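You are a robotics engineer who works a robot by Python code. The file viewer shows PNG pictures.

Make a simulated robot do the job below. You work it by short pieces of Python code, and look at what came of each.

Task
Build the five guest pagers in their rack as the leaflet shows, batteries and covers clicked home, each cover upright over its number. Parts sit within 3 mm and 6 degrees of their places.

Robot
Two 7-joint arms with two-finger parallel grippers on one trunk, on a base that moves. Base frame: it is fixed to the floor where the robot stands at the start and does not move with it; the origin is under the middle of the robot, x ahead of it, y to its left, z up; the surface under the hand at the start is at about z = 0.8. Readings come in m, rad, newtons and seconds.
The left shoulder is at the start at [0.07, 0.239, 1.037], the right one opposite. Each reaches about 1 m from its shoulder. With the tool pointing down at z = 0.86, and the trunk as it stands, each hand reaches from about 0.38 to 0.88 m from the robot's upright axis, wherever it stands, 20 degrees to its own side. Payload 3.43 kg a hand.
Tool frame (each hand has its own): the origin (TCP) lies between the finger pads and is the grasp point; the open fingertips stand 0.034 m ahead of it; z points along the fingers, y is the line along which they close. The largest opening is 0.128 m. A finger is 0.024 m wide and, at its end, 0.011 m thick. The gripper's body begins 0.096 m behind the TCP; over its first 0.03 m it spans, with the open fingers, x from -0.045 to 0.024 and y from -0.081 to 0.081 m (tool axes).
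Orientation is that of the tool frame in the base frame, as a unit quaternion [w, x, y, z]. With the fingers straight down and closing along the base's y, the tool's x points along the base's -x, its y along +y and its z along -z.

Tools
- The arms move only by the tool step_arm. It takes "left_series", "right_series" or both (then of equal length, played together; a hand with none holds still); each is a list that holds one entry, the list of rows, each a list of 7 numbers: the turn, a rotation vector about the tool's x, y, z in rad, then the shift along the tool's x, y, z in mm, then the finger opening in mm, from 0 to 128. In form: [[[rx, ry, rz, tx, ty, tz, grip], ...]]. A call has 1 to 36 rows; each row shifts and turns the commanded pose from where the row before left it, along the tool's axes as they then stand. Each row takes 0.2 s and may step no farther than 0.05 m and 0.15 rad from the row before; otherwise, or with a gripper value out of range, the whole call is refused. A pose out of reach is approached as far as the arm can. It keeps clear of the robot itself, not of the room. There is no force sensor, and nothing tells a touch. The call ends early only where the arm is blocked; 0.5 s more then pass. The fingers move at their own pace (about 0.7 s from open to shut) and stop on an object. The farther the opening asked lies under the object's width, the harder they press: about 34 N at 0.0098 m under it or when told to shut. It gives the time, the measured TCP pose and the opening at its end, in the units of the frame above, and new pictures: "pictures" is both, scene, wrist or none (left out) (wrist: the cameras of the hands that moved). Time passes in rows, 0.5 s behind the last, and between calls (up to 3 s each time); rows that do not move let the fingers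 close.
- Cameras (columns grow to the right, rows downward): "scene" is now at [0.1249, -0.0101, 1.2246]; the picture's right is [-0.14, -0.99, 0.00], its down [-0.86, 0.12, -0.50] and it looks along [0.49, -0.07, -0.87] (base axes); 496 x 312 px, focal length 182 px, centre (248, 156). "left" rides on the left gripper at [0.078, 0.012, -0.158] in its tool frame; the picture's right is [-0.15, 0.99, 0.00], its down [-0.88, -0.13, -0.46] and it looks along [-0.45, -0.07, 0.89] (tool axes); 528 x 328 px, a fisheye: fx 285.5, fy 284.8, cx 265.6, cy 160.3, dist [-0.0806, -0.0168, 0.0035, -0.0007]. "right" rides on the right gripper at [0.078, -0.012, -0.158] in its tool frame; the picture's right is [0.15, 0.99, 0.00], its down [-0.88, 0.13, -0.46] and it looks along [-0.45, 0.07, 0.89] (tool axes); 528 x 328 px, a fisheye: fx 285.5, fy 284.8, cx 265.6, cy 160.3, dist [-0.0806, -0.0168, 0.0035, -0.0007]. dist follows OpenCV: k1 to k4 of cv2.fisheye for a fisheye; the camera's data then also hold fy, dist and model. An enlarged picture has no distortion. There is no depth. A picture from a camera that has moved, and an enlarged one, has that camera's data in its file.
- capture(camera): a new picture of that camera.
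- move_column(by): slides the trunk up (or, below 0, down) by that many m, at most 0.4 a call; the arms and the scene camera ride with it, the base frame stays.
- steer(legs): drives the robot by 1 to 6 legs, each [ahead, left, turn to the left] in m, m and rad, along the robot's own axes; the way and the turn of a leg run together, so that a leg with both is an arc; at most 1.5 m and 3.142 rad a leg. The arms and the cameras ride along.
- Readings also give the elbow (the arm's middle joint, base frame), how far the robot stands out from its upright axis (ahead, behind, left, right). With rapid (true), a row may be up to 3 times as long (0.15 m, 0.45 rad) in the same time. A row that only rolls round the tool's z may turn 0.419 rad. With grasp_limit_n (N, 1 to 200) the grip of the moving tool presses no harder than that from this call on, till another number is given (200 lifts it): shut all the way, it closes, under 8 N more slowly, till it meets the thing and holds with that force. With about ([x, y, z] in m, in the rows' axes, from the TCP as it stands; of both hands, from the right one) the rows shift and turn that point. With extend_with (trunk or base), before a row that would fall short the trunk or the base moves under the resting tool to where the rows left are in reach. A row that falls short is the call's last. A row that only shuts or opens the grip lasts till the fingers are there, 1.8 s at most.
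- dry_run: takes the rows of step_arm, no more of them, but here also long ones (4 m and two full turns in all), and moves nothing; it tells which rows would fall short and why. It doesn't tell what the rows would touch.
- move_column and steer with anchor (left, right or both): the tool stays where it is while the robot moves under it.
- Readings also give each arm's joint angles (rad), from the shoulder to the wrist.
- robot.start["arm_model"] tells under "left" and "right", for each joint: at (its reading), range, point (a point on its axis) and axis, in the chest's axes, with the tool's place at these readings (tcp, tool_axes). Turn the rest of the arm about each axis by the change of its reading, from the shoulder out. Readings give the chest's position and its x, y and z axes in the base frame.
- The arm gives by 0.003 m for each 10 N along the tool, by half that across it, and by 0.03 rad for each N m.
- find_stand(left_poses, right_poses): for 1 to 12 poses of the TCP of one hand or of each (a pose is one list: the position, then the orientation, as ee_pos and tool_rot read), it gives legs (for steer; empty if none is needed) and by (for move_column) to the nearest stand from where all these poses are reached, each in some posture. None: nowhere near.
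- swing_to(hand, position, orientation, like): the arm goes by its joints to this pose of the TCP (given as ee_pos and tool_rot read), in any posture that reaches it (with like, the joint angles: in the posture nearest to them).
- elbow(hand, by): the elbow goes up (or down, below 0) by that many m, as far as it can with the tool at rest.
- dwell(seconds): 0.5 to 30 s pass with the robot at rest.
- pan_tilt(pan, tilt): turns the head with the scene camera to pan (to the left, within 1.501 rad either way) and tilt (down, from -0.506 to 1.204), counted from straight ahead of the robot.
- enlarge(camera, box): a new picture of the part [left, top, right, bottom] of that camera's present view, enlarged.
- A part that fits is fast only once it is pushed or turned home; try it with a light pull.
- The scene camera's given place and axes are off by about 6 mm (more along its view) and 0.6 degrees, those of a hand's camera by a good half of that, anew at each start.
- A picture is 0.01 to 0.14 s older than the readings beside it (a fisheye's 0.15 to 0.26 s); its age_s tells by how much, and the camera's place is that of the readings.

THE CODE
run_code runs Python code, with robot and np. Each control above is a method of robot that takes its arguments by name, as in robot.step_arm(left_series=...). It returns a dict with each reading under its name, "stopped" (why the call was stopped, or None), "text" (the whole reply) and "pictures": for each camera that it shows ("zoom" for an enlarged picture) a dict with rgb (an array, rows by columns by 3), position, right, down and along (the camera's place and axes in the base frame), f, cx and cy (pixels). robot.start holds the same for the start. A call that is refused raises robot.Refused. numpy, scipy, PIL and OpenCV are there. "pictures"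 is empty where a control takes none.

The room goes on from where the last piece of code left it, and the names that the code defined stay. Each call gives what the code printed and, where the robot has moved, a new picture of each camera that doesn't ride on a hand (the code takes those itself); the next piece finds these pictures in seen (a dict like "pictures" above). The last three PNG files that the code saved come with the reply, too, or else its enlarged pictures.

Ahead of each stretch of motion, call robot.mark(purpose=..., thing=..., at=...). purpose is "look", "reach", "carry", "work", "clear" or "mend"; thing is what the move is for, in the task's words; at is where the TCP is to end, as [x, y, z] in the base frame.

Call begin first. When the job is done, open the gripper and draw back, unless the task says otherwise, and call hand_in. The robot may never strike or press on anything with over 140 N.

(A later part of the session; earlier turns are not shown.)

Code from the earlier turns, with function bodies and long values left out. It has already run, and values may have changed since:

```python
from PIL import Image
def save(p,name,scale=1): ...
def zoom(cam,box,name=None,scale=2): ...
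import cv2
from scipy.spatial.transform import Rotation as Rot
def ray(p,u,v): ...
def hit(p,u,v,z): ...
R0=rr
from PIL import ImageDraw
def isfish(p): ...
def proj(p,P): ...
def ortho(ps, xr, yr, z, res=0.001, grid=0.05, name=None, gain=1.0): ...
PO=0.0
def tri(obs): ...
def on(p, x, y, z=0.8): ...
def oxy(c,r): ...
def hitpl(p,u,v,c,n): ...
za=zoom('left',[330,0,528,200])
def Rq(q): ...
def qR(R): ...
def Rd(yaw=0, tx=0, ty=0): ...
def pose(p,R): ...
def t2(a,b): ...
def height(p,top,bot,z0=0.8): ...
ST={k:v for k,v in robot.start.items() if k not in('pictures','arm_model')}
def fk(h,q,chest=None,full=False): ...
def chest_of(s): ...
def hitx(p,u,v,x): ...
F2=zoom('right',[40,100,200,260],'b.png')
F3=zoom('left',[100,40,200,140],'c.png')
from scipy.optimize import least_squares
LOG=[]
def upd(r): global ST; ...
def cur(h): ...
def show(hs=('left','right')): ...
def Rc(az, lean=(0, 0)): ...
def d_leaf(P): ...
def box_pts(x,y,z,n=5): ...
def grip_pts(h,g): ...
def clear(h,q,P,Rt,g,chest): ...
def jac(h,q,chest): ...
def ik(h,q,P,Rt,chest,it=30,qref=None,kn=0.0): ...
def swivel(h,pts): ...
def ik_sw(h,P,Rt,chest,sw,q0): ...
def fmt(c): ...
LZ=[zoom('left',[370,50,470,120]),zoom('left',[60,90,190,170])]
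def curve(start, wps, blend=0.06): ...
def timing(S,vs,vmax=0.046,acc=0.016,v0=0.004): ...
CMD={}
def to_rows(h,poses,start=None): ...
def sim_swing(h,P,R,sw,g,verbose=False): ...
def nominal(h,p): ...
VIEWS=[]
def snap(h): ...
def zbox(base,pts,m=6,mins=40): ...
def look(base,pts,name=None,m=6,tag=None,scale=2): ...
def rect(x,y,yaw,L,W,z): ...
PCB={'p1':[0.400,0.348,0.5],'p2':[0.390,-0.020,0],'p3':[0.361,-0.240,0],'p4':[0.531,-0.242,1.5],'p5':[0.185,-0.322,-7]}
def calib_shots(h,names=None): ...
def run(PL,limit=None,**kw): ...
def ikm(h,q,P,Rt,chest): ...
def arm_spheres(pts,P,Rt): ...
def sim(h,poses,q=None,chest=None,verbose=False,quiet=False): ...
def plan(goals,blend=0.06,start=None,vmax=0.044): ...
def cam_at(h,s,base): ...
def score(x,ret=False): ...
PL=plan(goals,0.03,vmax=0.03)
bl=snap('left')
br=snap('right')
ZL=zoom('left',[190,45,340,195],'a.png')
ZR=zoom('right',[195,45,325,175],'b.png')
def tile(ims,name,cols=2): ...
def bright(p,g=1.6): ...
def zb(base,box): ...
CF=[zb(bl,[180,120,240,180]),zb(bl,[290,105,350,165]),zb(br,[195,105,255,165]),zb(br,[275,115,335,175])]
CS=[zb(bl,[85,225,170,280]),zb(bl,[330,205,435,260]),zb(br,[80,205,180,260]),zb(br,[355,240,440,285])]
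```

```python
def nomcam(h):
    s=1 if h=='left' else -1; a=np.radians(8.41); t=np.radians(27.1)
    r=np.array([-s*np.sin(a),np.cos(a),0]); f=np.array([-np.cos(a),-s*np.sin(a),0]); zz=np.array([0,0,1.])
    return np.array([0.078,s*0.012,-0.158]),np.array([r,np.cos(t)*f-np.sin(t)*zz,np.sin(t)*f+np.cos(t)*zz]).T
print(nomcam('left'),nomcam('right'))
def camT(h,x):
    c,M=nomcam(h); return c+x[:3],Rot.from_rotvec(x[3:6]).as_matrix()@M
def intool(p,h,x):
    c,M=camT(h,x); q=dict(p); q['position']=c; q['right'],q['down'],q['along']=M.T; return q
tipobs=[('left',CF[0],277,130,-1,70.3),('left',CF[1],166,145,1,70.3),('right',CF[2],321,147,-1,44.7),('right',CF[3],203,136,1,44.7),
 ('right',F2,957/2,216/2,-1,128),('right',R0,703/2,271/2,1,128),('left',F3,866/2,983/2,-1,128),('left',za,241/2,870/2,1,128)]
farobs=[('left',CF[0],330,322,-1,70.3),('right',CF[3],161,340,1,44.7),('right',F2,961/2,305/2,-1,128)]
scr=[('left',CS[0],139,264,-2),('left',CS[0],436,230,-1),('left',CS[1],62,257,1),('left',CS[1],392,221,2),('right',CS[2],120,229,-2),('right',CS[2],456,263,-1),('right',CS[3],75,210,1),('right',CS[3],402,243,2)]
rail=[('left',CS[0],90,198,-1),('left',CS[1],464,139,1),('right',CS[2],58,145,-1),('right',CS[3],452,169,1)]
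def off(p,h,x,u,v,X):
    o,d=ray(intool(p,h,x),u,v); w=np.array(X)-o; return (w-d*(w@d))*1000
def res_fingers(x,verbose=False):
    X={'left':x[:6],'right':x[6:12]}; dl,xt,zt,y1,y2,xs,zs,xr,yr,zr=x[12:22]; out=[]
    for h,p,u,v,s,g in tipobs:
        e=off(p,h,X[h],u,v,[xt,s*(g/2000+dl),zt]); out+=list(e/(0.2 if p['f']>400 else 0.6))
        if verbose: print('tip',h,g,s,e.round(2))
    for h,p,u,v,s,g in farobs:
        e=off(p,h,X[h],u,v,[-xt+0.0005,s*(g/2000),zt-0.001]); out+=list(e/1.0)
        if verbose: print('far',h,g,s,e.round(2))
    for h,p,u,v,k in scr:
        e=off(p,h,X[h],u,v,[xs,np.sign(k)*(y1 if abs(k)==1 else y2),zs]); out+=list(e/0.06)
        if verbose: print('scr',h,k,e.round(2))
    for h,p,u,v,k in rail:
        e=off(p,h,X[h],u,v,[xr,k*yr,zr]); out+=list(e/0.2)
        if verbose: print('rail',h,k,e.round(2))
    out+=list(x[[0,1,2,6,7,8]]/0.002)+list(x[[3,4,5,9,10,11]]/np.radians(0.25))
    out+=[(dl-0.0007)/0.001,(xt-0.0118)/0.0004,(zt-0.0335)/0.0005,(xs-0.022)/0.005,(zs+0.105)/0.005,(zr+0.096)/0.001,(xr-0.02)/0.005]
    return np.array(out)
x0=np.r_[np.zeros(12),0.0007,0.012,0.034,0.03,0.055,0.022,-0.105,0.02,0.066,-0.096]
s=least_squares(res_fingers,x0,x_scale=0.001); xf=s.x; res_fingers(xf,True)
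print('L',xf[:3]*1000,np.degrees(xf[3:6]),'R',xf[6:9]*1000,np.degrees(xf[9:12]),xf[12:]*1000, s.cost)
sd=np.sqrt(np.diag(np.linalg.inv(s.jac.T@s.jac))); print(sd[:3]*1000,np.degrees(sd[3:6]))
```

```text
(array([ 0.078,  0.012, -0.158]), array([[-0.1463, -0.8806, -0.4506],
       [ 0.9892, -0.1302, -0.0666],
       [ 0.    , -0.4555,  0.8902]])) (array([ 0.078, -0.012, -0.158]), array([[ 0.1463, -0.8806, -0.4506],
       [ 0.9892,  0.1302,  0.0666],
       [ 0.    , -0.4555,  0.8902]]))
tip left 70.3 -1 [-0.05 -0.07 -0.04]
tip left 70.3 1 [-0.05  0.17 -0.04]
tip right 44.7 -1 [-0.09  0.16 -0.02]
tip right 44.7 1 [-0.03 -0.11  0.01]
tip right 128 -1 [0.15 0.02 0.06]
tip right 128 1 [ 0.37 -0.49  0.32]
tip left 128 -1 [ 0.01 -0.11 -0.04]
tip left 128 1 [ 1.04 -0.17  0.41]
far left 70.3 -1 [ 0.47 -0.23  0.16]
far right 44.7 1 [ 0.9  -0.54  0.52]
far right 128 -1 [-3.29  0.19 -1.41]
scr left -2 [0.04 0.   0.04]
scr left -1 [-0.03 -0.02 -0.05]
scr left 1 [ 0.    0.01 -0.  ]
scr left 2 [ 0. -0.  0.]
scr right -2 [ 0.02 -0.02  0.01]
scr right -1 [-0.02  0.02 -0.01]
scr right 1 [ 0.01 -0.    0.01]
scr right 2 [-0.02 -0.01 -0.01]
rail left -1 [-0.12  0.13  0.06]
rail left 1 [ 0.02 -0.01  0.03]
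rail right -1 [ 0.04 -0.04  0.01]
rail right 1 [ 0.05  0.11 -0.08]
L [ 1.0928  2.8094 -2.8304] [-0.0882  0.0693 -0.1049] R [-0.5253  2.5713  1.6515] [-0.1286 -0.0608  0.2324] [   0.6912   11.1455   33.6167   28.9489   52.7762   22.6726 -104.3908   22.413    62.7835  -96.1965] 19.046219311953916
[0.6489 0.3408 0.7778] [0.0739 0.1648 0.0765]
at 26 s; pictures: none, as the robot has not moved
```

```python
farobs=farobs[:2]
s=least_squares(res_fingers,x0,x_scale=0.001); xf=s.x
print('L',xf[:3]*1000,np.degrees(xf[3:6]),'R',xf[6:9]*1000,np.degrees(xf[9:12]),xf[12:]*1000, s.cost)
CAL={'left':xf[:6].copy(),'right':xf[6:12].copy()}
from scipy.ndimage import map_coordinates,gaussian_filter,gaussian_filter1d
def fused(p):
    h=p['h']; c,M=nomcam(h); A=np.array([p.get('right0',p['right']),p.get('down0',p['down']),p.get('along0',p['along'])]).T
    Rc_=Rot.from_matrix(A@M.T); P,R=p['tool']; Rm=R*Rot.from_rotvec(0.5*(R.inv()*Rc_).as_rotvec())
    Pc=np.array(p.get('position0',p['position']))-Rc_.apply(c)
    return (P+Pc)/2,Rm
def fixp(p,T=None):
    q=dict(p)
    for k in ('position','right','down','along'): q[k+'0']=p.get(k+'0',p[k])
    P,R=T or fused(q); c,M=camT(p['h'],CAL[p['h']]); q['T']=(P,R)
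    q['position']=P+R.apply(c); q['right'],q['down'],q['along']=(R.as_matrix()@M).T
    return q
def chan(p,name):
    key='_'+name
    if key not in p:
        a=p['rgb'].astype(float); r,g,b=a[...,0],a[...,1],a[...,2]; s=a.sum(-1)+30
        c={'dark':lambda:-np.log(s),'light':lambda:np.log(s),'orange':lambda:3*(r-g)/s,'green':lambda:3*(g-r)/s,'gold':lambda:3*(r-b)/s,
           'red':lambda:3*(r-g)/s,'yellow':lambda:3*(r-b)/s,'blue':lambda:3*(b-r)/s,'purple':lambda:3*(b-g)/s}[name]()
        p[key]=gaussian_filter(c,0.8)
    return p[key]
def rrect(L,W,r,step=2.5,cx=0,cy=0,nc=3,skip=0.0):
    P=[];N=[]; a,b=L/2-r,W/2-r
    nx=max(1,int(NS(L)/step)); ny=max(1,int(NS(W)/step))
    for s in (1,-1):
        for t in (np.arange(nx)+.5)/nx: P.append([(2*t-1)*(a-skip),s*W/2]); N.append([0,s])
        for t in (np.arange(ny)+.5)/ny: P.append([s*L/2,(2*t-1)*(b-skip)]); N.append([s,0])
    for sx in (1,-1):
        for sy in (1,-1):
            for t in (np.arange(nc)+.5)/max(nc,1)*np.pi/2: n=[sx*np.cos(t),sy*np.sin(t)]; P.append([sx*a+r*n[0],sy*b+r*n[1]]); N.append(n)
    return np.array(P)+[cx,cy],np.array(N)
def rr(L,W,r,nx,ny,cx=0,cy=0,nc=3,skip=0.0):
    P=[];N=[]; a,b=L/2-r,W/2-r
    for s in (1,-1):
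        for t in (np.arange(nx)+.5)/max(nx,1): P.append([(2*t-1)*(a-skip),s*W/2]); N.append([0,s])
        for t in (np.arange(ny)+.5)/max(ny,1): P.append([s*L/2,(2*t-1)*(b-skip)]); N.append([s,0])
    for sx in (1,-1):
        for sy in (1,-1):
            for t in (np.arange(nc)+.5)/max(nc,1)*np.pi/2: n=[sx*np.cos(t),sy*np.sin(t)]; P.append([sx*a+r*n[0],sy*b+r*n[1]]); N.append(n)
    return np.array(P)+[cx,cy],np.array(N,float)
def circ(cx,cy,r,n=16):
    t=np.arange(n)/n*2*np.pi; N=np.c_[np.cos(t),np.sin(t)]; return N*r+[cx,cy],N
def prof(z0,z1,rb,rt):
    t=np.linspace(0,np.pi/2,7)
    return np.r_[np.c_[rb*(1-np.sin(t)),z0+rb*(1-np.cos(t))],np.c_[rt*(1-np.cos(t)),z1-rt+rt*np.sin(t)]]
def feat(PN,pr,ch,w=1.0,keep=None):
    P,N=PN; pr=np.atleast_2d(pr)
    X=np.concatenate([P[:,None,:]-N[:,None,:]*pr[None,:,:1],np.broadcast_to(pr[None,:,1:],(len(P),len(pr),1))],-1)
    if keep is not None: X,N=X[keep],N[keep]
    return dict(X=X,N=N,ch=ch,w=w)
# part frames in mm: origin at the centre of the underside, +x = "top" end (away from the tab/hole)
def m_shell(d):
    PN=rr(d['L'],d['W'],d['r'],30,14); k=~((PN[1][:,0]<-.99)&(np.abs(rr(110,52,5,30,14)[0][:,1])<10))
    T=rr(2*d['tl'],d['tw'],1.5,8,4,cx=-d['L']/2,nc=0); kt=rr(20,14,1.5,8,4,nc=0)[0][:,0]<-3
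    return [feat(PN,prof(0,d['H'],d['rb'],d['rt']),'dark',keep=k),feat(T,prof(0,d['th'],.8,.8),'dark',keep=kt)]
def m_bat(d):
    out=[]; H=d['H']; ys=np.linspace(-1,1,10)*(d['W']/2-2.5)
    for s in (1,-1):
        out.append(feat((np.c_[np.full(10,s*d['a']),ys],np.tile([-s,0.],(10,1))),[0,H],'orange'))
        out.append(feat((np.c_[np.full(10,s*d['L']/2),ys],np.tile([s,0.],(10,1))),[0,H-d['e']],'orange',.4))
        for t in (1,-1): out.append(feat((np.c_[s*np.linspace(d['a']+.7,d['L']/2-1.7,5),np.full(5,t*d['W']/2)],np.tile([0.,t],(5,1))),[0,H-d['e']],'orange'))
    return out
def m_pcb(d):
    out=[feat(rr(d['L'],d['W'],0.01,24,10,nc=0,skip=1.5),prof(0,d['H'],.01,.01)[[0,-1]],'green',.5)]
    for x in (d['p1'],d['p2'],d['p3']):
        for s in (1,-1): out.append(feat(rr(d['ps'],d['ps'],0.01,2,2,cx=x,cy=s*d['py'],nc=0,skip=.5),[0,d['H']],'light'))
    return out
def m_cover(col):
    return lambda d:[feat(rr(d['L'],d['W'],d['r'],34,16),prof(0,d['H'],d['rb'],d['rt']),col)]
DIM={'shell':dict(L=110,W=52,H=9,r=5,rb=2,rt=1,tl=10,tw=14,th=4),'bat':dict(L=43.5,W=28,H=10,a=16.3,e=1.0),
     'pcb':dict(L=101.5,W=42.3,H=1.6,p1=-42.3,p2=30.4,p3=44.3,py=16.2,ps=2.8),'cover':dict(L=120,W=62,H=18,r=7,rb=1,rt=4)}
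MOD={'shell':m_shell,'bat':m_bat,'pcb':m_pcb}
for c in ('red','yellow','green','blue','purple'): MOD[c]=m_cover(c); DIM[c]=DIM['cover']
def pR(ps): return Rot.from_euler('ZYX',[ps['yaw'],ps.get('pitch',0),ps.get('roll',0)],degrees=True)
def pP(ps): return np.array([ps['x'],ps['y'],ps['z']])/1000
def toW(ps,X): return (np.asarray(X,float)/1000)@pR(ps).as_matrix().T+pP(ps)
def gmask(p):
    if '_mask' in p: return p['_mask']
    m=np.zeros(p['rgb'].shape[:2],np.uint8)
    if 'T' in p:
        P,R=p['T']; g=p['grip']/2; boxes=[((-.045,.024),(-.09,.09),(-.15,-.095))]
        for s in (1,-1): boxes+=[((-.013,.013),sorted((s*(g-.001),s*(g+.012))),(0,.035)),((-.013,.013),sorted((s*(g-.001),s*(g+.018))),(-.096,.006))]
        for b in boxes:
            uv=proj(p,R.apply(box_pts(*b,3))+P); cv2.fillConvexPoly(m,cv2.convexHull(np.clip(uv,-2e4,2e4).astype(np.int32)),1)
        for X in p.get('occ',[]): cv2.fillConvexPoly(m,cv2.convexHull(np.clip(proj(p,X),-2e4,2e4).astype(np.int32)),1)
    p['_mask']=cv2.dilate(m,np.ones((5,5),np.uint8)); return p['_mask']
def match(p,F,ps,rng_mm,minq=0.25):
    out=[]; H,W=p['rgb'].shape[:2]; mask=gmask(p); Rm=pR(ps).as_matrix()
    for f in F:
        if len(f['X'])==0: out.append(None); continue
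        Xw=toW(ps,f['X']); uv=proj(p,Xw); mid=Xw[:,len(Xw[0])//2]; N3=np.c_[f['N'],np.zeros(len(mid))]@Rm.T; T3=np.cross(N3,Rm[:,2])
        u0=proj(p,mid); t=proj(p,mid+T3*1e-3)-u0; nn=proj(p,mid+N3*1e-3)-u0; n=np.c_[t[:,1],-t[:,0]]; n/=np.linalg.norm(n,axis=1)[:,None]; n*=np.sign((n*nn).sum(1))[:,None]
        k=np.argmax((uv*n[:,None,:]).sum(-1),1); u=uv[np.arange(len(k)),k]; sc=np.abs((nn*n).sum(1)); t/=np.linalg.norm(t,axis=1)[:,None]
        Rp=max(2.5,min(rng_mm,f.get('maxr',99))*np.median(sc)); d=np.arange(-Rp-1.5,Rp+1.51,0.25); c=chan(p,f['ch']); pr=0
        for o in (-1.5,0,1.5):
            S=u[:,None,:]+n[:,None,:]*d[None,:,None]+o*t[:,None,:]; pr=pr+map_coordinates(c,[S[...,1]-PO,S[...,0]-PO],order=1,mode='nearest')/3
        bad=map_coordinates(mask,[S[...,1],S[...,0]],order=0,mode='constant',cval=1)>0
        g=-gaussian_filter1d(pr,3,axis=1,order=1)*4; g[:,:6]=0; g[:,-6:]=0; j=np.argmax(g*np.exp(-0.5*(d/(1.5*Rp))**2),1); q=g[np.arange(len(j)),j]
        wgt=np.maximum(g-0.6*q[:,None],0)*(np.abs(d[None,:]-d[j][:,None])<2.5); dd=(wgt*d).sum(1)/np.maximum(wgt.sum(1),1e-9)
        ok=~bad[:,len(d)//2]&~bad[np.arange(len(j)),j]&(j>6)&(j<len(d)-7)&(q>0.004)
        if ok.any(): ok&=q>minq*np.percentile(q[ok],70)
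        out.append((k,u+n*dd[:,None],n,sc,ok))
    return out
def fit(pics,kind,ps,free=('x','y','yaw'),shape=(),dim=None,rngs=(5,2.5,1.2,0.8),prior=None,name=None,quiet=False):
    if isinstance(pics,dict): pics=[pics]
    ps=dict(ps); dim=dict(dim or DIM[kind]); mod=MOD[kind]
    for k in free: ps.setdefault(k,0.)
    def unpack(x): return {**ps,**dict(zip(free,x))},{**dim,**dict(zip(shape,x[len(free):]))}
    for rg in rngs:
        F=mod(dim); M=[match(p,F,ps,rg) for p in pics]
        def res(x,pri=True):
            a,d=unpack(x); F_=mod(d) if shape else F; o=[np.zeros(0)]
            for p,m in zip(pics,M):
                for f,mm in zip(F_,m):
                    if mm is None or not mm[4].any(): continue
                    k,tg,n,sc,ok=mm; u=proj(p,toW(a,f['X'][np.arange(len(k)),k][ok])); o.append(f['w']*((u-tg[ok])*n[ok]).sum(1)/sc[ok])
            if pri and prior: o+=[[0.1*({**a,**d}[k]-v)/sg] for k,(v,sg) in prior.items()]
            return np.concatenate(o)
        s=least_squares(res,[ps[k] for k in free]+[dim[k] for k in shape],loss='cauchy',f_scale=max(0.12,rg/6),diff_step=None); ps,dim=unpack(s.x)
    r=res(s.x,False); ps['n']=int((np.abs(r)<.3).sum()); ps['rms']=float(np.sqrt(np.median(r**2))*1.48) if len(r) else 9
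    if not quiet: print(kind,{k:round(float(v),2) for k,v in ps.items()},'of',len(r),{k:round(float(dim[k]),2) for k in shape})
    ps['img']=overlay(pics[0],[(kind,ps,dim)],M[0])
    if name: ps['img'].save(name)
    if shape: ps['dim']=dim
    return ps
def overlay(p,items,M=None,scale=1,g=1.5):
    im=Image.fromarray(bright(p,g)['rgb']); im=im.resize((im.width*scale,im.height*scale),Image.BICUBIC); d=ImageDraw.Draw(im)
    for kind,ps,dim in items:
        F=MOD[kind](dim or DIM[kind]); Ms=match(p,F,ps,0.8)
        for f,m in zip(F,Ms):
            if m is None: continue
            u=proj(p,toW(ps,f['X'][np.arange(len(m[0])),m[0]]))
            for (a,b),ok in zip((u-PO+0.5)*scale-0.5,m[4]): d.ellipse([a-1,b-1,a+1,b+1],fill=(0,255,255) if ok else (255,0,0))
    return im
def P_(x,y,z,yaw,**k): return dict(x=x,y=y,z=z,yaw=yaw,**k)
def clean(ps): return {k:v for k,v in ps.items() if k not in('img','dim','n','rms')}
ZLf=fixp(ZL); ZRf=fixp(ZR)
sE=fit(ZLf,'shell',P_(755,321,800,90),shape=('L','W','r','tl','tw'))
b3=fit(ZRf,'bat',P_(766,-266,800,90),shape=('L','W','a'))
tile([sE['img'],b3['img']],'a.png')
print(ZLf['T'][0],CMD['left'][0],ZRf['T'][0],CMD['right'][0])
```

```text
L [ 1.4635  2.7931 -2.7706] [-0.0892  0.0902 -0.1061] R [-0.1653  2.6037  1.6899] [-0.1226 -0.0222  0.2457] [   0.6724   11.6346   33.6028   28.9216   52.7269   23.1158 -104.3624   22.8521   62.7342  -96.1664] 10.923284507723048
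shell {'x': 756.17, 'y': 368.83, 'z': 800.0, 'yaw': 89.59, 'n': 86.0, 'rms': 0.03} of 88 {'L': 29.95, 'W': 53.53, 'r': 10.33, 'tl': 75.78, 'tw': 16.61}
bat {'x': 765.94, 'y': -261.58, 'z': 800.0, 'yaw': 89.82, 'n': 60.0, 'rms': 0.02} of 60 {'L': 43.43, 'W': 27.39, 'a': 15.93}
[0.7508 0.3164 0.8899] [0.75  0.315 0.89 ] [ 0.7579 -0.289   0.8912] [ 0.757 -0.29   0.89 ]
at 26 s; pictures: a.png
```

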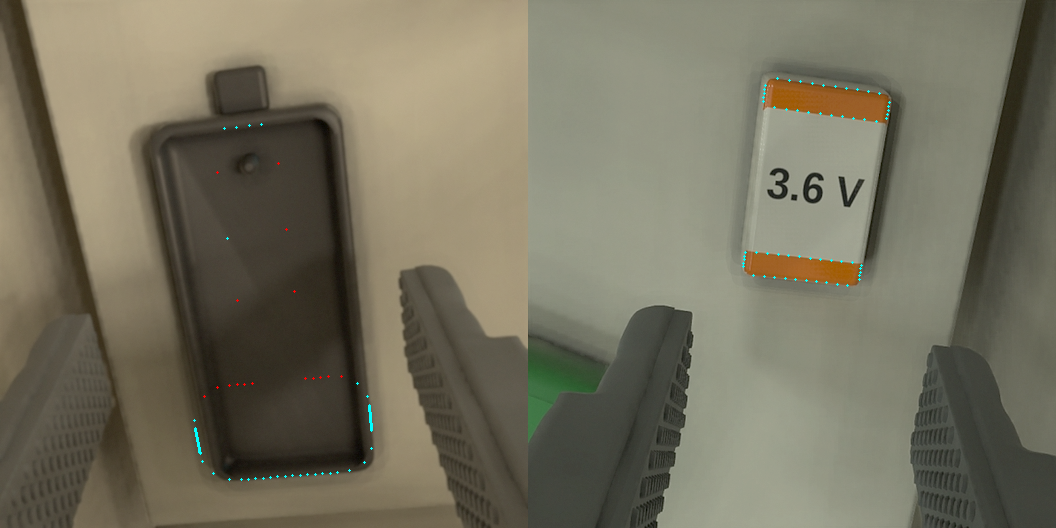

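```python
PO=0.5
sE=fit(ZLf,'shell',P_(756,327,800,90),rngs=(10,5,2.5)); sE=fit(ZLf,'shell',clean(sE),shape=('L','W','r','tl','tw'),rngs=(2.5,1.2,.8))
tile([sE['img']],'a.png',1)
V=[fixp(v) for v in VIEWS if v['tag'] in PCB]
ims=[]
for v in V:
    x,y,a=PCB[v['tag']]; print(v['tag'],v['t'],v['position'])
    f=fit(v,'pcb',P_(x*1000,y*1000,800,a),rngs=(10,5,2.5),quiet=True); f=fit(v,'pcb',clean(f),shape=('L','W','p1','p2','p3','py'),rngs=(1.5,.8)); ims.append(f['img'])
tile(ims,'b.png',2)
# older left views of the same shell and batteries
for z_ in LZ:
    z_['h']='left'; s_=[s for s in LOG if abs(s['t']-6.4)<.05][0]; z_['tool']=(np.array(s_['left_ee_pos']),Rq(s_['left_tool_rot'])); z_['grip']=.128
LZf=[fixp(z_) for z_ in LZ]
for zt in (798,800,802):
    f=fit(LZf[0],'shell',P_(756,325,zt,90),rngs=(10,5,2.5),quiet=True); f=fit(LZf[0],'shell',clean(f),shape=('L','W'),rngs=(2.5,1.2,.8))
    f=fit(ZLf,'shell',{**clean(sE),'z':zt},shape=('L','W'),rngs=(2.5,1.2,.8))
    f=fit(LZf[1],'bat',P_(766,-263,zt,90),shape=('L','W','a'))
    f=fit(ZRf,'bat',{**clean(b3),'z':zt},shape=('L','W','a'))
```

```text
shell {'x': 755.48, 'y': 329.04, 'z': 800.0, 'yaw': 90.34, 'n': 40.0, 'rms': 0.7} of 104 {}
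shell {'x': 755.79, 'y': 329.25, 'z': 800.0, 'yaw': 89.67, 'n': 96.0, 'rms': 0.1} of 101 {'L': 109.48, 'W': 53.22, 'r': 5.66, 'tl': 11.16, 'tw': 15.82}
p1 9.9 [ 0.4416 -0.0654  1.2152]
pcb {'x': 400.84, 'y': 348.53, 'z': 800.0, 'yaw': 1.92, 'n': 93.0, 'rms': 0.02} of 96 {'L': 100.12, 'W': 41.4, 'p1': -41.97, 'p2': 29.77, 'p3': 43.89, 'py': 14.9}
p4 9.9 [ 0.4416 -0.0654  1.2152]
pcb {'x': 529.91, 'y': -236.68, 'z': 800.0, 'yaw': 3.78, 'n': 93.0, 'rms': 0.05} of 104 {'L': 100.21, 'W': 41.69, 'p1': -41.76, 'p2': 30.17, 'p3': 44.12, 'py': 16.4}
p4 11.9 [ 0.4624 -0.2359  1.1937]
pcb {'x': 531.25, 'y': -290.62, 'z': 800.0, 'yaw': 0.31, 'n': 16.0, 'rms': 0.09} of 16 {'L': 101.71, 'W': 132.32, 'p1': -544.16, 'p2': 30.76, 'p3': 44.85, 'py': 58.77}
p4 26.4 [ 0.7293 -0.2108  1.045 ]
pcb {'x': 532.11, 'y': -237.48, 'z': 800.0, 'yaw': 3.78, 'n': 115.0, 'rms': 0.05} of 116 {'L': 100.46, 'W': 42.26, 'p1': -43.16, 'p2': 28.91, 'p3': 42.97, 'py': 16.05}
shell {'x': 756.08, 'y': 328.43, 'z': 798.0, 'yaw': 89.8, 'n': 74.0, 'rms': 0.1} of 101 {'L': 110.92, 'W': 52.67}
shell {'x': 756.08, 'y': 330.04, 'z': 798.0, 'yaw': 89.72, 'n': 86.0, 'rms': 0.12} of 94 {'L': 110.34, 'W': 53.66}
bat {'x': 766.84, 'y': -264.99, 'z': 798.0, 'yaw': 89.78, 'n': 57.0, 'rms': 0.06} of 60 {'L': 43.28, 'W': 27.49, 'a': 16.42}
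bat {'x': 766.38, 'y': -262.11, 'z': 798.0, 'yaw': 89.83, 'n': 60.0, 'rms': 0.03} of 60 {'L': 43.81, 'W': 27.64, 'a': 16.08}
shell {'x': 755.59, 'y': 327.26, 'z': 800.0, 'yaw': 89.79, 'n': 74.0, 'rms': 0.1} of 101 {'L': 110.37, 'W': 52.42}
shell {'x': 755.81, 'y': 329.27, 'z': 800.0, 'yaw': 89.72, 'n': 86.0, 'rms': 0.12} of 94 {'L': 109.42, 'W': 53.21}
bat {'x': 766.29, 'y': -263.29, 'z': 800.0, 'yaw': 89.78, 'n': 57.0, 'rms': 0.06} of 60 {'L': 43.07, 'W': 27.36, 'a': 16.34}
bat {'x': 766.07, 'y': -261.68, 'z': 800.0, 'yaw': 89.83, 'n': 60.0, 'rms': 0.02} of 60 {'L': 43.45, 'W': 27.4, 'a': 15.94}
shell {'x': 755.09, 'y': 326.08, 'z': 802.0, 'yaw': 89.79, 'n': 74.0, 'rms': 0.1} of 101 {'L': 109.83, 'W': 52.16}
shell {'x': 755.54, 'y': 328.5, 'z': 802.0, 'yaw': 89.72, 'n': 87.0, 'rms': 0.12} of 94 {'L': 108.5, 'W': 52.77}
bat {'x': 765.73, 'y': -261.59, 'z': 802.0, 'yaw': 89.78, 'n': 57.0, 'rms': 0.06} of 60 {'L': 42.86, 'W': 27.22, 'a': 16.26}
bat {'x': 765.75, 'y': -261.25, 'z': 802.0, 'yaw': 89.83, 'n': 60.0, 'rms': 0.02} of 60 {'L': 43.08, 'W': 27.17, 'a': 15.81}
at 26 s; pictures: a.png, b.png
```

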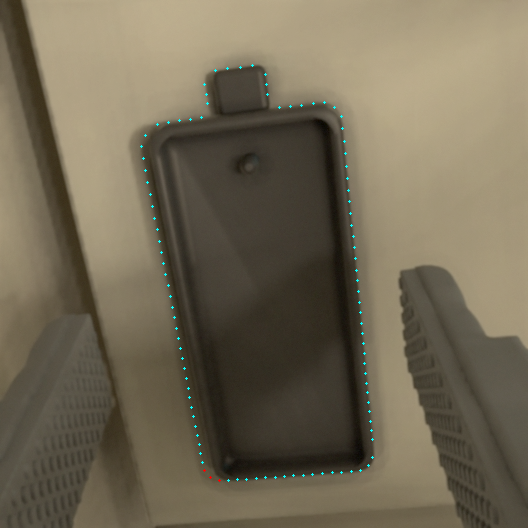

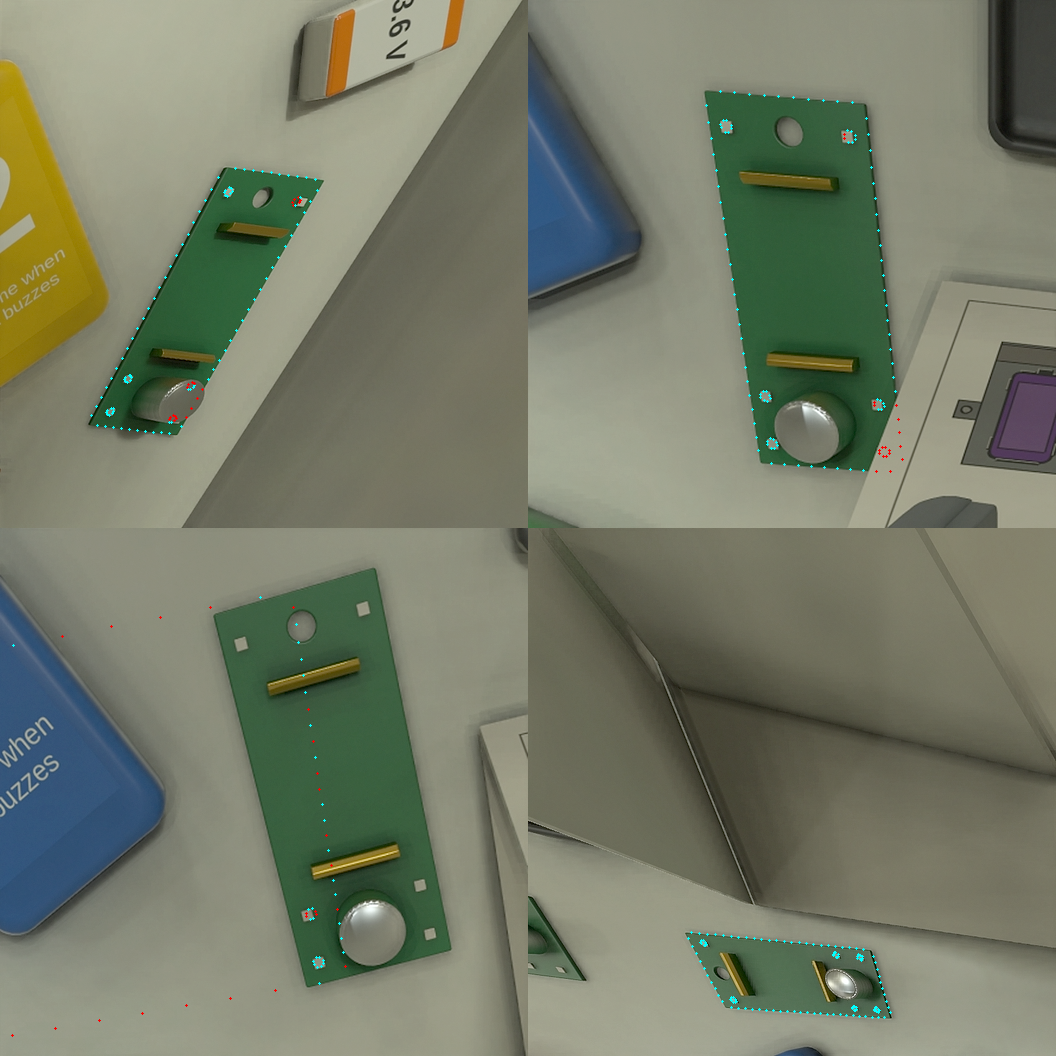

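```python
blf=fixp(bl)
zw=fixp(zb(bl,[200,170,270,240])); save(zw,'c.png',2)
robot.mark(purpose='reach',thing='far shell and far battery',at=[0.756,0.327,0.837])
r=upd(robot.move_column(by=-0.035)); show()
for h in ('left','right'):
    print(cur(h)[0]-CMD[h][0]); 
bl=snap('left'); br=snap('right')
def coarse(p,kind,ps,R=12,step=2,yaws=(0,)):
    F=MOD[kind](DIM[kind]); best=(-9,None); mask=gmask(p)
    for dy_ in yaws:
        ps0={**ps,'yaw':ps['yaw']+dy_}; Rm=pR(ps0).as_matrix(); items=[]
        for f in F:
            if len(f['X'])==0: continue
            m=match(p,[f],ps0,1)[0]; X=toW(ps0,f['X'][np.arange(len(m[0])),m[0]]); items.append((X,m[2]*m[3][:,None]*step*0.7,chan(p,f['ch']),f['w']))
        for dx in np.arange(-R,R+.1,step):
            for dy in np.arange(-R,R+.1,step):
                sc=0
                for X,n,c,w in items:
                    u=proj(p,X+[dx/1000,dy/1000,0])-PO; a=u-n; b=u+n
                    v=map_coordinates(c,[a[:,1],a[:,0]],order=1,mode='nearest')-map_coordinates(c,[b[:,1],b[:,0]],order=1,mode='nearest')
                    v=v*(map_coordinates(mask,[u[:,1],u[:,0]],order=0,mode='constant',cval=1)==0); sc+=w*np.clip(v,-.2,.5).sum()
                if sc>best[0]: best=(sc,{**ps0,'x':ps['x']+dx,'y':ps['y']+dy})
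    return best[1]
def bbox(kind,ps,e=6):
    d=DIM[kind]; L=d['L']/2+e; W=d['W']/2+e; t=11 if kind=='shell' else 0
    return toW(ps,[[a,b,c] for a in (-L-t,L) for b in (-W,W) for c in (0,d['H'])])
def meas(base,kind,ps,R=8,yaws=(0,),free=('x','y','yaw'),tag=None,**k):
    bf=fixp(base); z=look(bf,bbox(kind,ps,4+R*.6),m=2,tag=tag or kind); z['position0']=z['position']; z=fixp(z); VIEWS[-1]=z
    if 'occ' in base: z['occ']=base['occ']
    p0=coarse(z,kind,ps,R,2 if R>4 else 1,yaws) if R else ps
    f=fit(z,kind,p0,free=free,rngs=(2.5,1.5,1.0,0.8),**k); f['pic']=z; return f
def clean(ps): return {k:v for k,v in ps.items() if k not in('img','dim','n','rms','pic')}
DIM['shell'].update(L=109.5,W=52.6,r=5.6,tl=11,tw=15); DIM['bat'].update(L=43.4,W=27.4,a=15.95); DIM['pcb'].update(L=100.2,W=41.9,p1=-42,p2=30,p3=44,py=16.0)
sE2=meas(bl,'shell',{**clean(sE),'z':801}); b32=meas(br,'bat',{**clean(b3),'z':801})
sE3=fit(sE2['pic'],'shell',clean(sE2),shape=('L','W'),rngs=(1.5,.8)); b33=fit(b32['pic'],'bat',clean(b32),shape=('L','W','a'),rngs=(1.5,.8))
tile([sE2['img'],b32['img']],'a.png'); print(sE2['pic']['T'][0],b32['pic']['T'][0])
```

```text
left [0.7509 0.3163 0.855 ] cam az -89.7 z [ 0.0834  0.0045 -0.9965] grip 0.0703 elbow [0.396, 0.3205, 1.1756] q [0.864, 0.356, -0.639, 0.684, -2.452, 1.309, -1.478]
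right [ 0.7565 -0.2894  0.8566] cam az 90.1 z [ 0.1214 -0.0027 -0.9926] grip 0.0447 elbow [0.4271, -0.4055, 1.2155] q [1.03, 0.346, -1.347, 0.803, -2.026, 1.129, -1.084]
t 27.6 base [0.0029, -0.0471, 0.003] chest [0.007, -0.0482, 1.421] out [0.81, 0.299, 0.45, 0.433]
[ 0.0009  0.0013 -0.035 ]
[-0.0005  0.0006 -0.0334]
shell {'x': 754.51, 'y': 328.51, 'z': 801.0, 'yaw': 89.44, 'n': 76.0, 'rms': 0.25} of 99 {}
bat {'x': 764.37, 'y': -261.67, 'z': 801.0, 'yaw': 89.76, 'n': 60.0, 'rms': 0.14} of 60 {}
shell {'x': 754.5, 'y': 328.7, 'z': 801.0, 'yaw': 89.72, 'n': 74.0, 'rms': 0.15} of 100 {'L': 108.92, 'W': 52.92}
bat {'x': 764.37, 'y': -261.72, 'z': 801.0, 'yaw': 89.75, 'n': 60.0, 'rms': 0.02} of 60 {'L': 43.07, 'W': 27.18, 'a': 15.81}
[0.7502 0.3162 0.8551] [ 0.7569 -0.2898  0.8567]
at 28 s; pictures: scene, c.png, a.png
```

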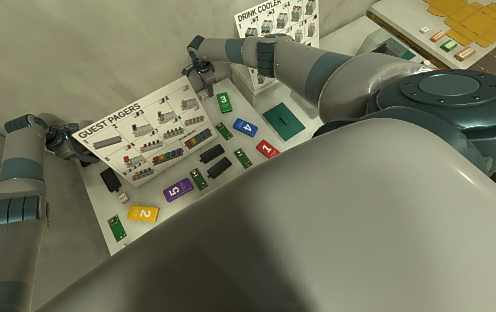

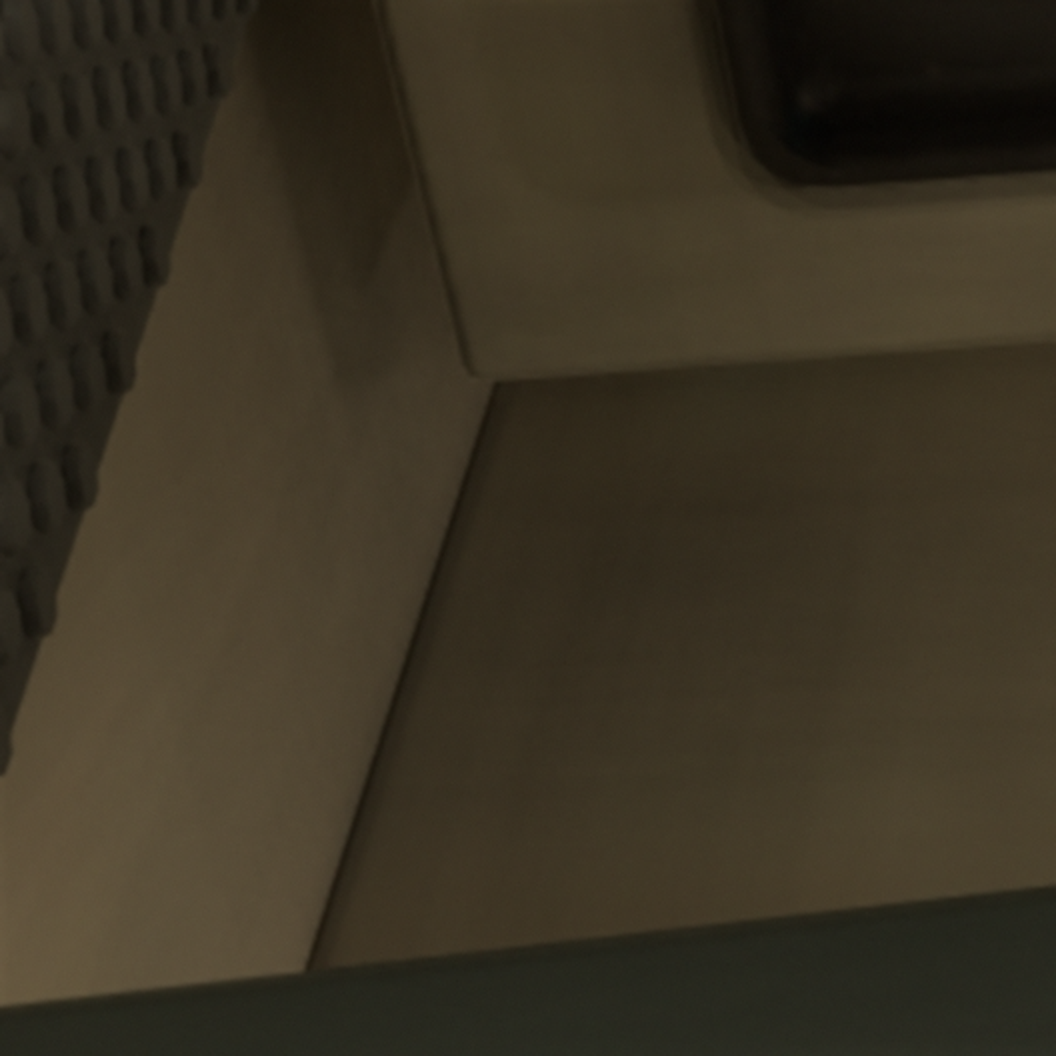

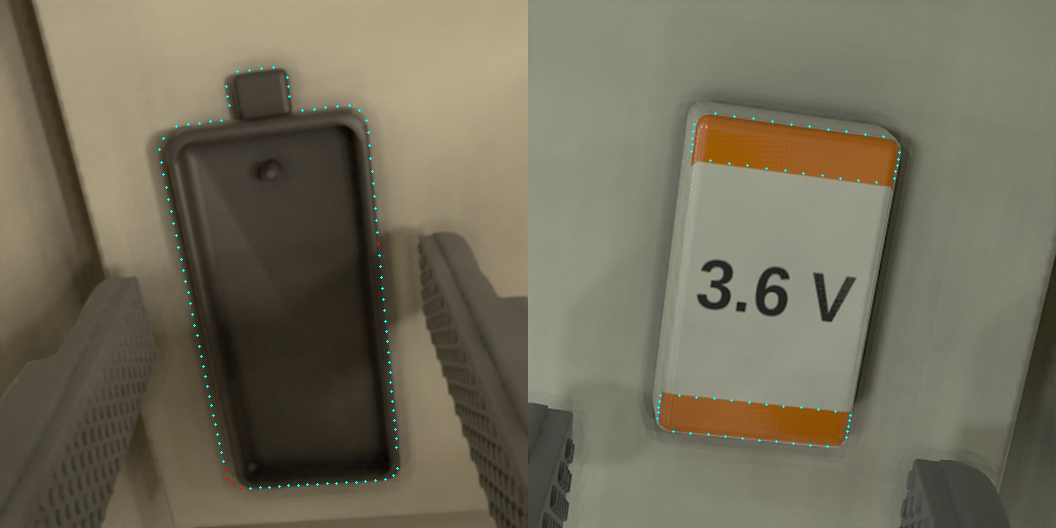

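```python
for u,v in ((497,383),(306,972)):
    o,d=ray(zw,u/2,v/2); print(o+d*(0.451-o[1])/d[1])
def sync(h,pic):
    # commanded pose expressed in the frame of this picture's fused reading
    CMD[h]=(pic['T'][0].copy(),pic['T'][1],CMD[h][2])
sync('left',sE2['pic']); sync('right',b32['pic'])
def tcp_at(tip,R): return np.array(tip)-R.apply([0,0,0.034])
RL=Rc(269.7,(-2,0)); RR=Rc(89.8,(-5.5,0))
gL=tcp_at([0.7545,0.322,0.8040],RL); gR=tcp_at([0.7646,-0.2617,0.8052],RR)
goals={'left':[(gL+[0,0,.010],RL,66),(gL,RL,64,6)],'right':[(gR+[0,0,.012],RR,40),(gR,RR,38,6)]}
PL=plan(goals,0.01,vmax=0.02)
for h in PL: sim(h,PL[h],verbose=True)
print(robot.dry_run(left_series=[to_rows('left',PL['left'])],right_series=[to_rows('right',PL['right'])])['text'])
```

```text
[0.8275 0.451  0.7316]
[0.8276 0.451  0.8137]
0 [0.752 0.319 0.852] [ 0.9   0.33 -0.64  0.58 -2.44  1.3  -1.53] 44 {'back': 19, 'left': 51, 'leafA': 49, 'leafG': 44, 'table': 165} 0.0
1 [0.753 0.321 0.848] [ 0.94  0.3  -0.65  0.47 -2.44  1.27 -1.58] 44 {'back': 16, 'left': 63, 'leafA': 48, 'leafG': 50, 'table': 162} 0.0
2 [0.753 0.322 0.845] [ 0.96  0.29 -0.65  0.42 -2.44  1.25 -1.6 ] 44 {'back': 15, 'left': 68, 'leafA': 47, 'leafG': 52, 'table': 159} 0.0
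3 [0.753 0.322 0.841] [ 0.97  0.28 -0.65  0.38 -2.44  1.23 -1.61] 43 {'back': 15, 'left': 73, 'leafA': 45, 'leafG': 53, 'table': 155} 0.0
4 [0.753 0.322 0.838] [ 1.02  0.3  -1.02  0.34 -2.09  1.16 -1.58] 64 {'back': 15, 'left': 70, 'leafA': 46, 'leafG': 55, 'table': 152} 0.0
left 5 rows; min {'back': 15, 'left': 51, 'leafA': 45, 'leafG': 44, 'table': 152} err 0.0000 limit 0.31 end q [ 1.02  0.3  -1.02  0.34 -2.09  1.16 -1.58] sw 64 elbow [0.437 0.292 1.215]
0 [ 0.759 -0.279  0.854] [ 1.04  0.31 -1.35  0.75 -2.02  1.14 -1.1 ] 77 {'back': 17, 'left': 625, 'leafA': 48, 'leafG': 29, 'table': 167} 0.0
1 [ 0.761 -0.265  0.852] [ 1.04  0.26 -1.35  0.69 -2.01  1.14 -1.12] 76 {'back': 14, 'left': 612, 'leafA': 40, 'leafG': 35, 'table': 165} 0.0
2 [ 0.761 -0.262  0.848] [ 1.04  0.25 -1.34  0.66 -2.01  1.13 -1.13] 76 {'back': 13, 'left': 609, 'leafA': 38, 'leafG': 37, 'table': 161} 0.0
3 [ 0.761 -0.262  0.844] [ 1.04  0.24 -1.34  0.64 -2.    1.12 -1.14] 76 {'back': 13, 'left': 609, 'leafA': 37, 'leafG': 39, 'table': 157} 0.0
4 [ 0.761 -0.262  0.839] [ 1.03  0.23 -1.34  0.61 -2.    1.11 -1.15] 76 {'back': 13, 'left': 609, 'leafA': 36, 'leafG': 41, 'table': 152} 0.0
right 5 rows; min {'back': 13, 'left': 609, 'leafA': 36, 'leafG': 29, 'table': 152} err 0.0000 limit 0.58 end q [ 1.03  0.23 -1.34  0.61 -2.    1.11 -1.15] sw 76 elbow [ 0.441 -0.353  1.209]
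every row is in reach
at 28 s; pictures: scene
```

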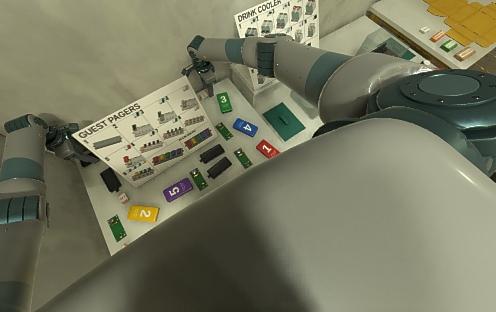

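```python
r=upd(robot.move_column(by=-0.015,anchor='both'))
for h in ('left','right'): print(cur(h)[0]-CMD[h][0])
bl=snap('left'); br=snap('right')
sE2=meas(bl,'shell',clean(sE2),R=4); b32=meas(br,'bat',clean(b32),R=4)
sync('left',sE2['pic']); sync('right',b32['pic'])
gL=tcp_at([sE2['x']/1000,sE2['y']/1000-0.006,0.8040],RL); gR=tcp_at([b32['x']/1000,b32['y']/1000,0.8052],RR)
goals={'left':[(gL+[0,0,.010],RL,66),(gL,RL,64,6)],'right':[(gR+[0,0,.012],RR,40),(gR,RR,38,6)]}
PL=plan(goals,0.01,vmax=0.015)
for h in PL: sim(h,PL[h])
r=run(PL)
bl=snap('left'); br=snap('right')
sE2=meas(bl,'shell',clean(sE2),R=4); b32=meas(br,'bat',clean(b32),R=4)
def in_tool(f,X=(0,0,0)):
    P,R=f['pic']['T']; return R.inv().apply(toW(f,[X])[0]-P)*1000
print(in_tool(sE2),in_tool(b32),in_tool(b32,(0,0,10)))
sE3=fit(sE2['pic'],'shell',clean(sE2),free=('x','y','z','yaw'),rngs=(1.5,.8)); b33=fit(b32['pic'],'bat',clean(b32),free=('x','y','z','yaw'),rngs=(1.5,.8))
tile([sE2['img'],b32['img']],'a.png'); print(sE2['pic']['T'][0],b32['pic']['T'][0])
```

```text
[0.0009 0.0005 0.0003]
[-0.0001  0.0005 -0.0002]
shell {'x': 754.82, 'y': 328.65, 'z': 801.0, 'yaw': 89.79, 'n': 74.0, 'rms': 0.22} of 102 {}
bat {'x': 765.37, 'y': -261.73, 'z': 801.0, 'yaw': 89.74, 'n': 60.0, 'rms': 0.07} of 60 {}
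left 5 rows; min {'back': 15, 'left': 39, 'leafA': 45, 'leafG': 44, 'table': 152} err 0.0000 limit 0.42 end q [ 0.94  0.31 -0.65  0.5  -2.43  1.3  -1.57] sw 44 elbow [0.423 0.304 1.179]
right 5 rows; min {'back': 12, 'left': 609, 'leafA': 37, 'leafG': 29, 'table': 152} err 0.0000 limit 0.66 end q [ 1.05  0.26 -1.34  0.69 -2.01  1.15 -1.11] sw 76 elbow [ 0.442 -0.368  1.197]
left err mm [-1.4 -1.8  0.2] deg [-0.25 -0.19 -0.19] grip 0.0635 elbow [0.4159, 0.3058, 1.1776] q [0.929, 0.319, -0.654, 0.531, -2.428, 1.299, -1.56]
right err mm [ 1.2  1.2 -1.1] deg [ 0.16 -0.18 -0.12] grip 0.0379 elbow [0.437, -0.3706, 1.1979] q [1.044, 0.271, -1.346, 0.712, -2.012, 1.145, -1.098]
shell {'x': 754.7, 'y': 329.44, 'z': 801.0, 'yaw': 89.87, 'n': 73.0, 'rms': 0.16} of 94 {}
bat {'x': 765.51, 'y': -261.27, 'z': 801.0, 'yaw': 89.79, 'n': 60.0, 'rms': 0.14} of 60 {}
[-7.9831  0.0604 37.2789] [-0.4343 -0.9828 37.2548] [-0.4062  0.0022 27.3035]
shell {'x': 754.71, 'y': 329.3, 'z': 801.22, 'yaw': 89.88, 'n': 74.0, 'rms': 0.14} of 94 {}
bat {'x': 765.71, 'y': -261.9, 'z': 799.6, 'yaw': 89.78, 'n': 60.0, 'rms': 0.02} of 60 {}
[0.7533 0.3216 0.8383] [ 0.7628 -0.2609  0.8382]
at 31 s; pictures: scene, a.png
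```

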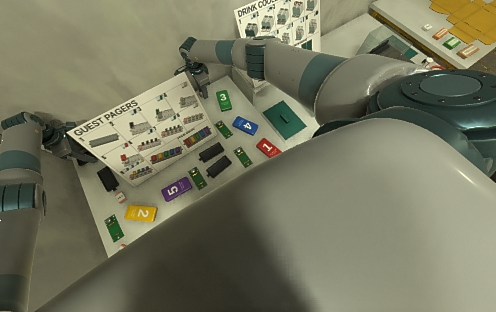

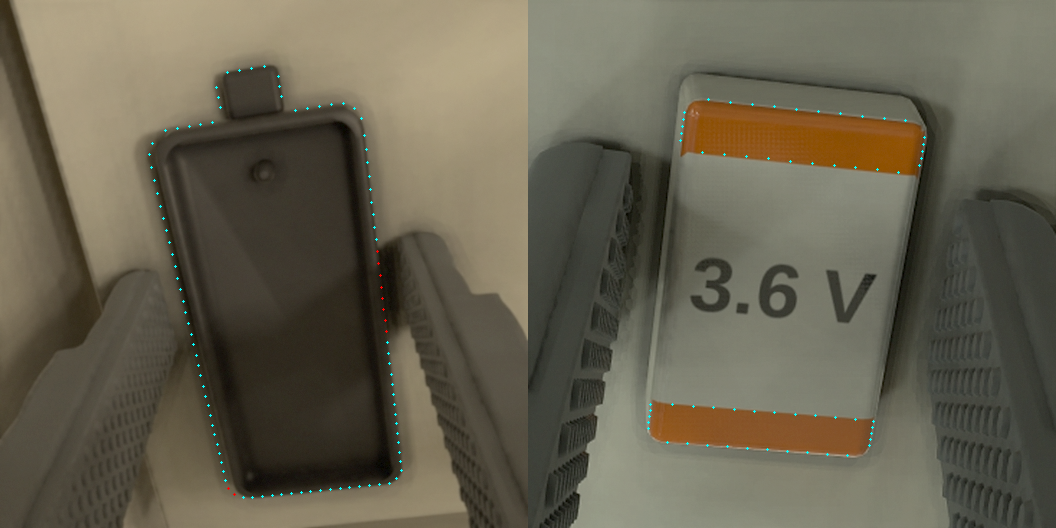

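```python
def grip(gs,limit=None):
    args={h+'_series':[[[0,0,0,0,0,0,g]]] for h,g in gs.items()}
    if limit: args['grasp_limit_n']=limit
    r=upd(robot.step_arm(**args))
    for h,g in gs.items(): CMD[h]=(CMD[h][0],CMD[h][1],g); print(h,'grip',ST[h+'_grip_width'])
    return r
robot.mark(purpose='reach',thing='far shell and far battery (grip)',at=list(gL))
grip({'left':0,'right':0},20)
robot.mark(purpose='carry',thing='shell to bay 1, battery along',at=[0.2,0.165,0.87])
r=upd(robot.move_column(by=0.05)); show()
bl=snap('left'); br=snap('right')
def inhand_guess(base,t,yaw0):
    P,R=fixp(base)['T']; Rp=R*Rot.from_euler('x',180,degrees=True)*Rot.from_euler('z',yaw0,degrees=True); y,p_,r_=Rp.as_euler('ZYX',degrees=True)
    X=(P+R.apply(np.array(t)/1000))*1000; return P_(X[0],X[1],X[2],y,pitch=p_,roll=r_)
def rel(f):
    P,R=f['pic']['T']; return R.inv().apply(pP(f)-P),R.inv()*pR(f)
def showrel(f):
    t,Rr=rel(f); print('  in tool',(t*1000).round(2),'ypr',(Rot.from_euler('x',180,degrees=True).inv()*Rr).as_euler('ZYX',degrees=True).round(2))
ALL6=('x','y','z','yaw','pitch','roll')
hS=meas(bl,'shell',inhand_guess(bl,(-8,0,37.3),180),R=3,free=ALL6); showrel(hS)
hB=meas(br,'bat',inhand_guess(br,(0,0,38),180),R=3,free=ALL6); showrel(hB)
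tile([hS['img'],hB['img']],'a.png')
```

```text
left grip 0.0505
right grip 0.0277
left [0.7531 0.3205 0.8865] cam az -90.7 z [ 0.0382 -0.0045 -0.9993] grip 0.0505 elbow [0.4204, 0.3091, 1.2259] q [0.929, 0.321, -0.651, 0.532, -2.429, 1.304, -1.56]
right [ 0.7623 -0.2599  0.8873] cam az 89.7 z [ 0.0947  0.0011 -0.9955] grip 0.0277 elbow [0.4383, -0.3729, 1.25] q [1.045, 0.272, -1.346, 0.716, -2.011, 1.152, -1.096]
t 33.4 base [0.0029, -0.0471, 0.003] chest [0.0079, -0.0482, 1.4524] out [0.818, 0.299, 0.443, 0.402]
shell {'x': 755.32, 'y': 330.0, 'z': 844.67, 'yaw': 90.86, 'pitch': -3.1, 'roll': 1.51, 'n': 62.0, 'rms': 0.06} of 67 {}
  in tool [-9.31  0.03 41.63] ypr [-178.71   -3.36    3.68]
bat {'x': 765.92, 'y': -261.86, 'z': 850.39, 'yaw': -90.22, 'pitch': 0.08, 'roll': -0.16, 'n': 52.0, 'rms': 0.02} of 52 {}
  in tool [-0.55 -0.46 38.17] ypr [-179.94    0.05   -5.6 ]
at 33 s; pictures: scene, a.png
```

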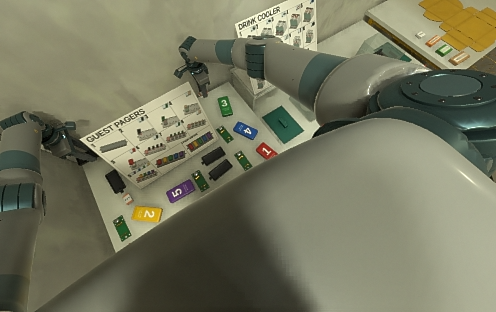

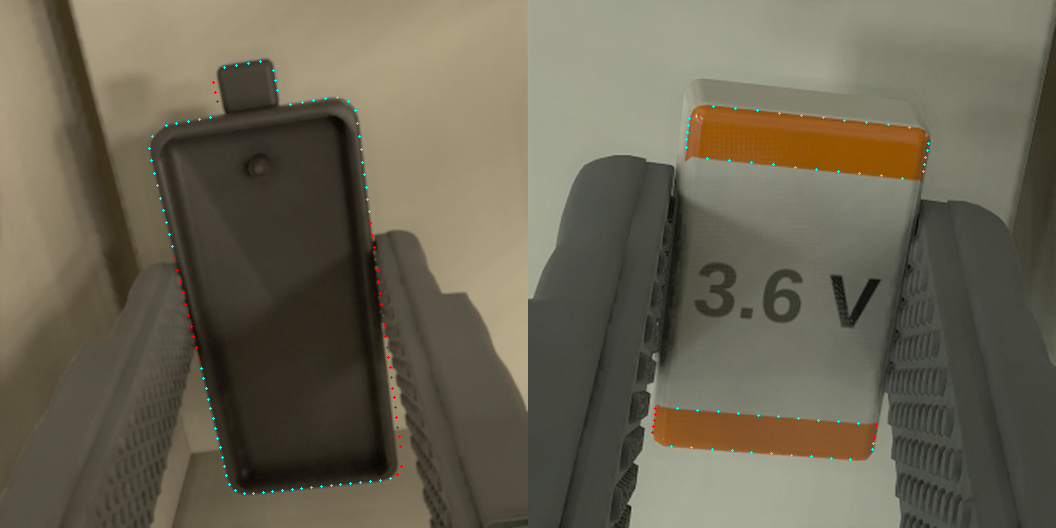

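```python
g0=inhand_guess(bl,(-8,0,37.6),180); g0['pitch']=0; g0['roll']=0
f=fit(hS['pic'],'shell',g0,shape=('L','W','r','tl','tw'),rngs=(2,1.2,.8)); showrel({**f,'pic':hS['pic']})
f['img'].resize((1056,1056)).save('a.png')
for h in ('left','right'): CMD[h]=cur(h)+(0,)
def grip_pts(h,g):
    s=1 if h=='left' else -1; g=max(g,HELD[h][0]); w=max(0.066,g/2000+0.018)
    G=[box_pts((-.045,.025),(-w,w),(-.152,-.096)),box_pts((.06,.103),(s*.013-.019,s*.013+.019),(-.195,-.152),3),
      box_pts((-.012,.012),(g/2000,g/2000+.015),(-.096,.034),3),box_pts((-.012,.012),(-g/2000-.015,-g/2000),(-.096,.034),3)]
    if HELD[h][1] is not None: G.append(box_pts(*HELD[h][1],3))
    return np.vstack(G)
HELD={'left':(51,((-.064,.059),(-.026,.026),(.028,.038))),'right':(28,((-.022,.022),(-.014,.014),(.028,.038)))}
goals={'left':[([0.753,0.310,0.928],Rc(272,(-2,0)),0)],'right':[([0.745,-0.325,0.925],Rc(78,(-5.5,0)),0)]}
PL=plan(goals,vmax=0.02)
def sim_drive(h,q,pose,d):
    c,C=chest_of(ST); w={}
    for t in np.linspace(0,1,40):
        cl,_=clear(h,q,pose[0]+t*np.array(d),pose[1].as_matrix(),pose[2],(c+t*np.array(d),C))
        for k,v in cl.items(): w[k]=min(w.get(k,9),v)
    print(h,'drive',fmt(w))
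for h in PL:
    q=sim(h,PL[h])[0]; sim_drive(h,q,PL[h][-1],[-0.27,0,0])
```

```text
shell {'x': 755.2, 'y': 328.71, 'z': 848.7, 'yaw': 89.83, 'pitch': 0.0, 'roll': 0.0, 'n': 80.0, 'rms': 0.07} of 80 {'L': 109.37, 'W': 50.7, 'r': 5.79, 'tl': 11.14, 'tw': 13.34}
  in tool [-8.   -0.01 37.6 ] ypr [-179.61   -0.23    2.17]
left 5 rows; min {'back': 15, 'left': 35, 'leafA': 75, 'leafG': 48, 'table': 207} err 0.0000 limit 0.43 end q [ 0.91  0.37 -0.64  0.74 -2.43  1.45 -1.42] sw 44 elbow [0.41  0.327 1.221]
left drive {'back': 15, 'left': 35, 'leafA': 50, 'leafG': 14, 'table': 242}
right 5 rows; min {'back': 14, 'left': 617, 'leafA': 59, 'leafG': 35, 'table': 207} err 0.0000 limit 0.71 end q [ 1.05  0.47 -1.31  0.96 -2.01  1.23 -0.86] sw 78 elbow [ 0.422 -0.451  1.259]
right drive {'back': 26, 'left': 668, 'leafA': 93, 'leafG': 20, 'table': 238}
at 33 s; pictures: a.png
```

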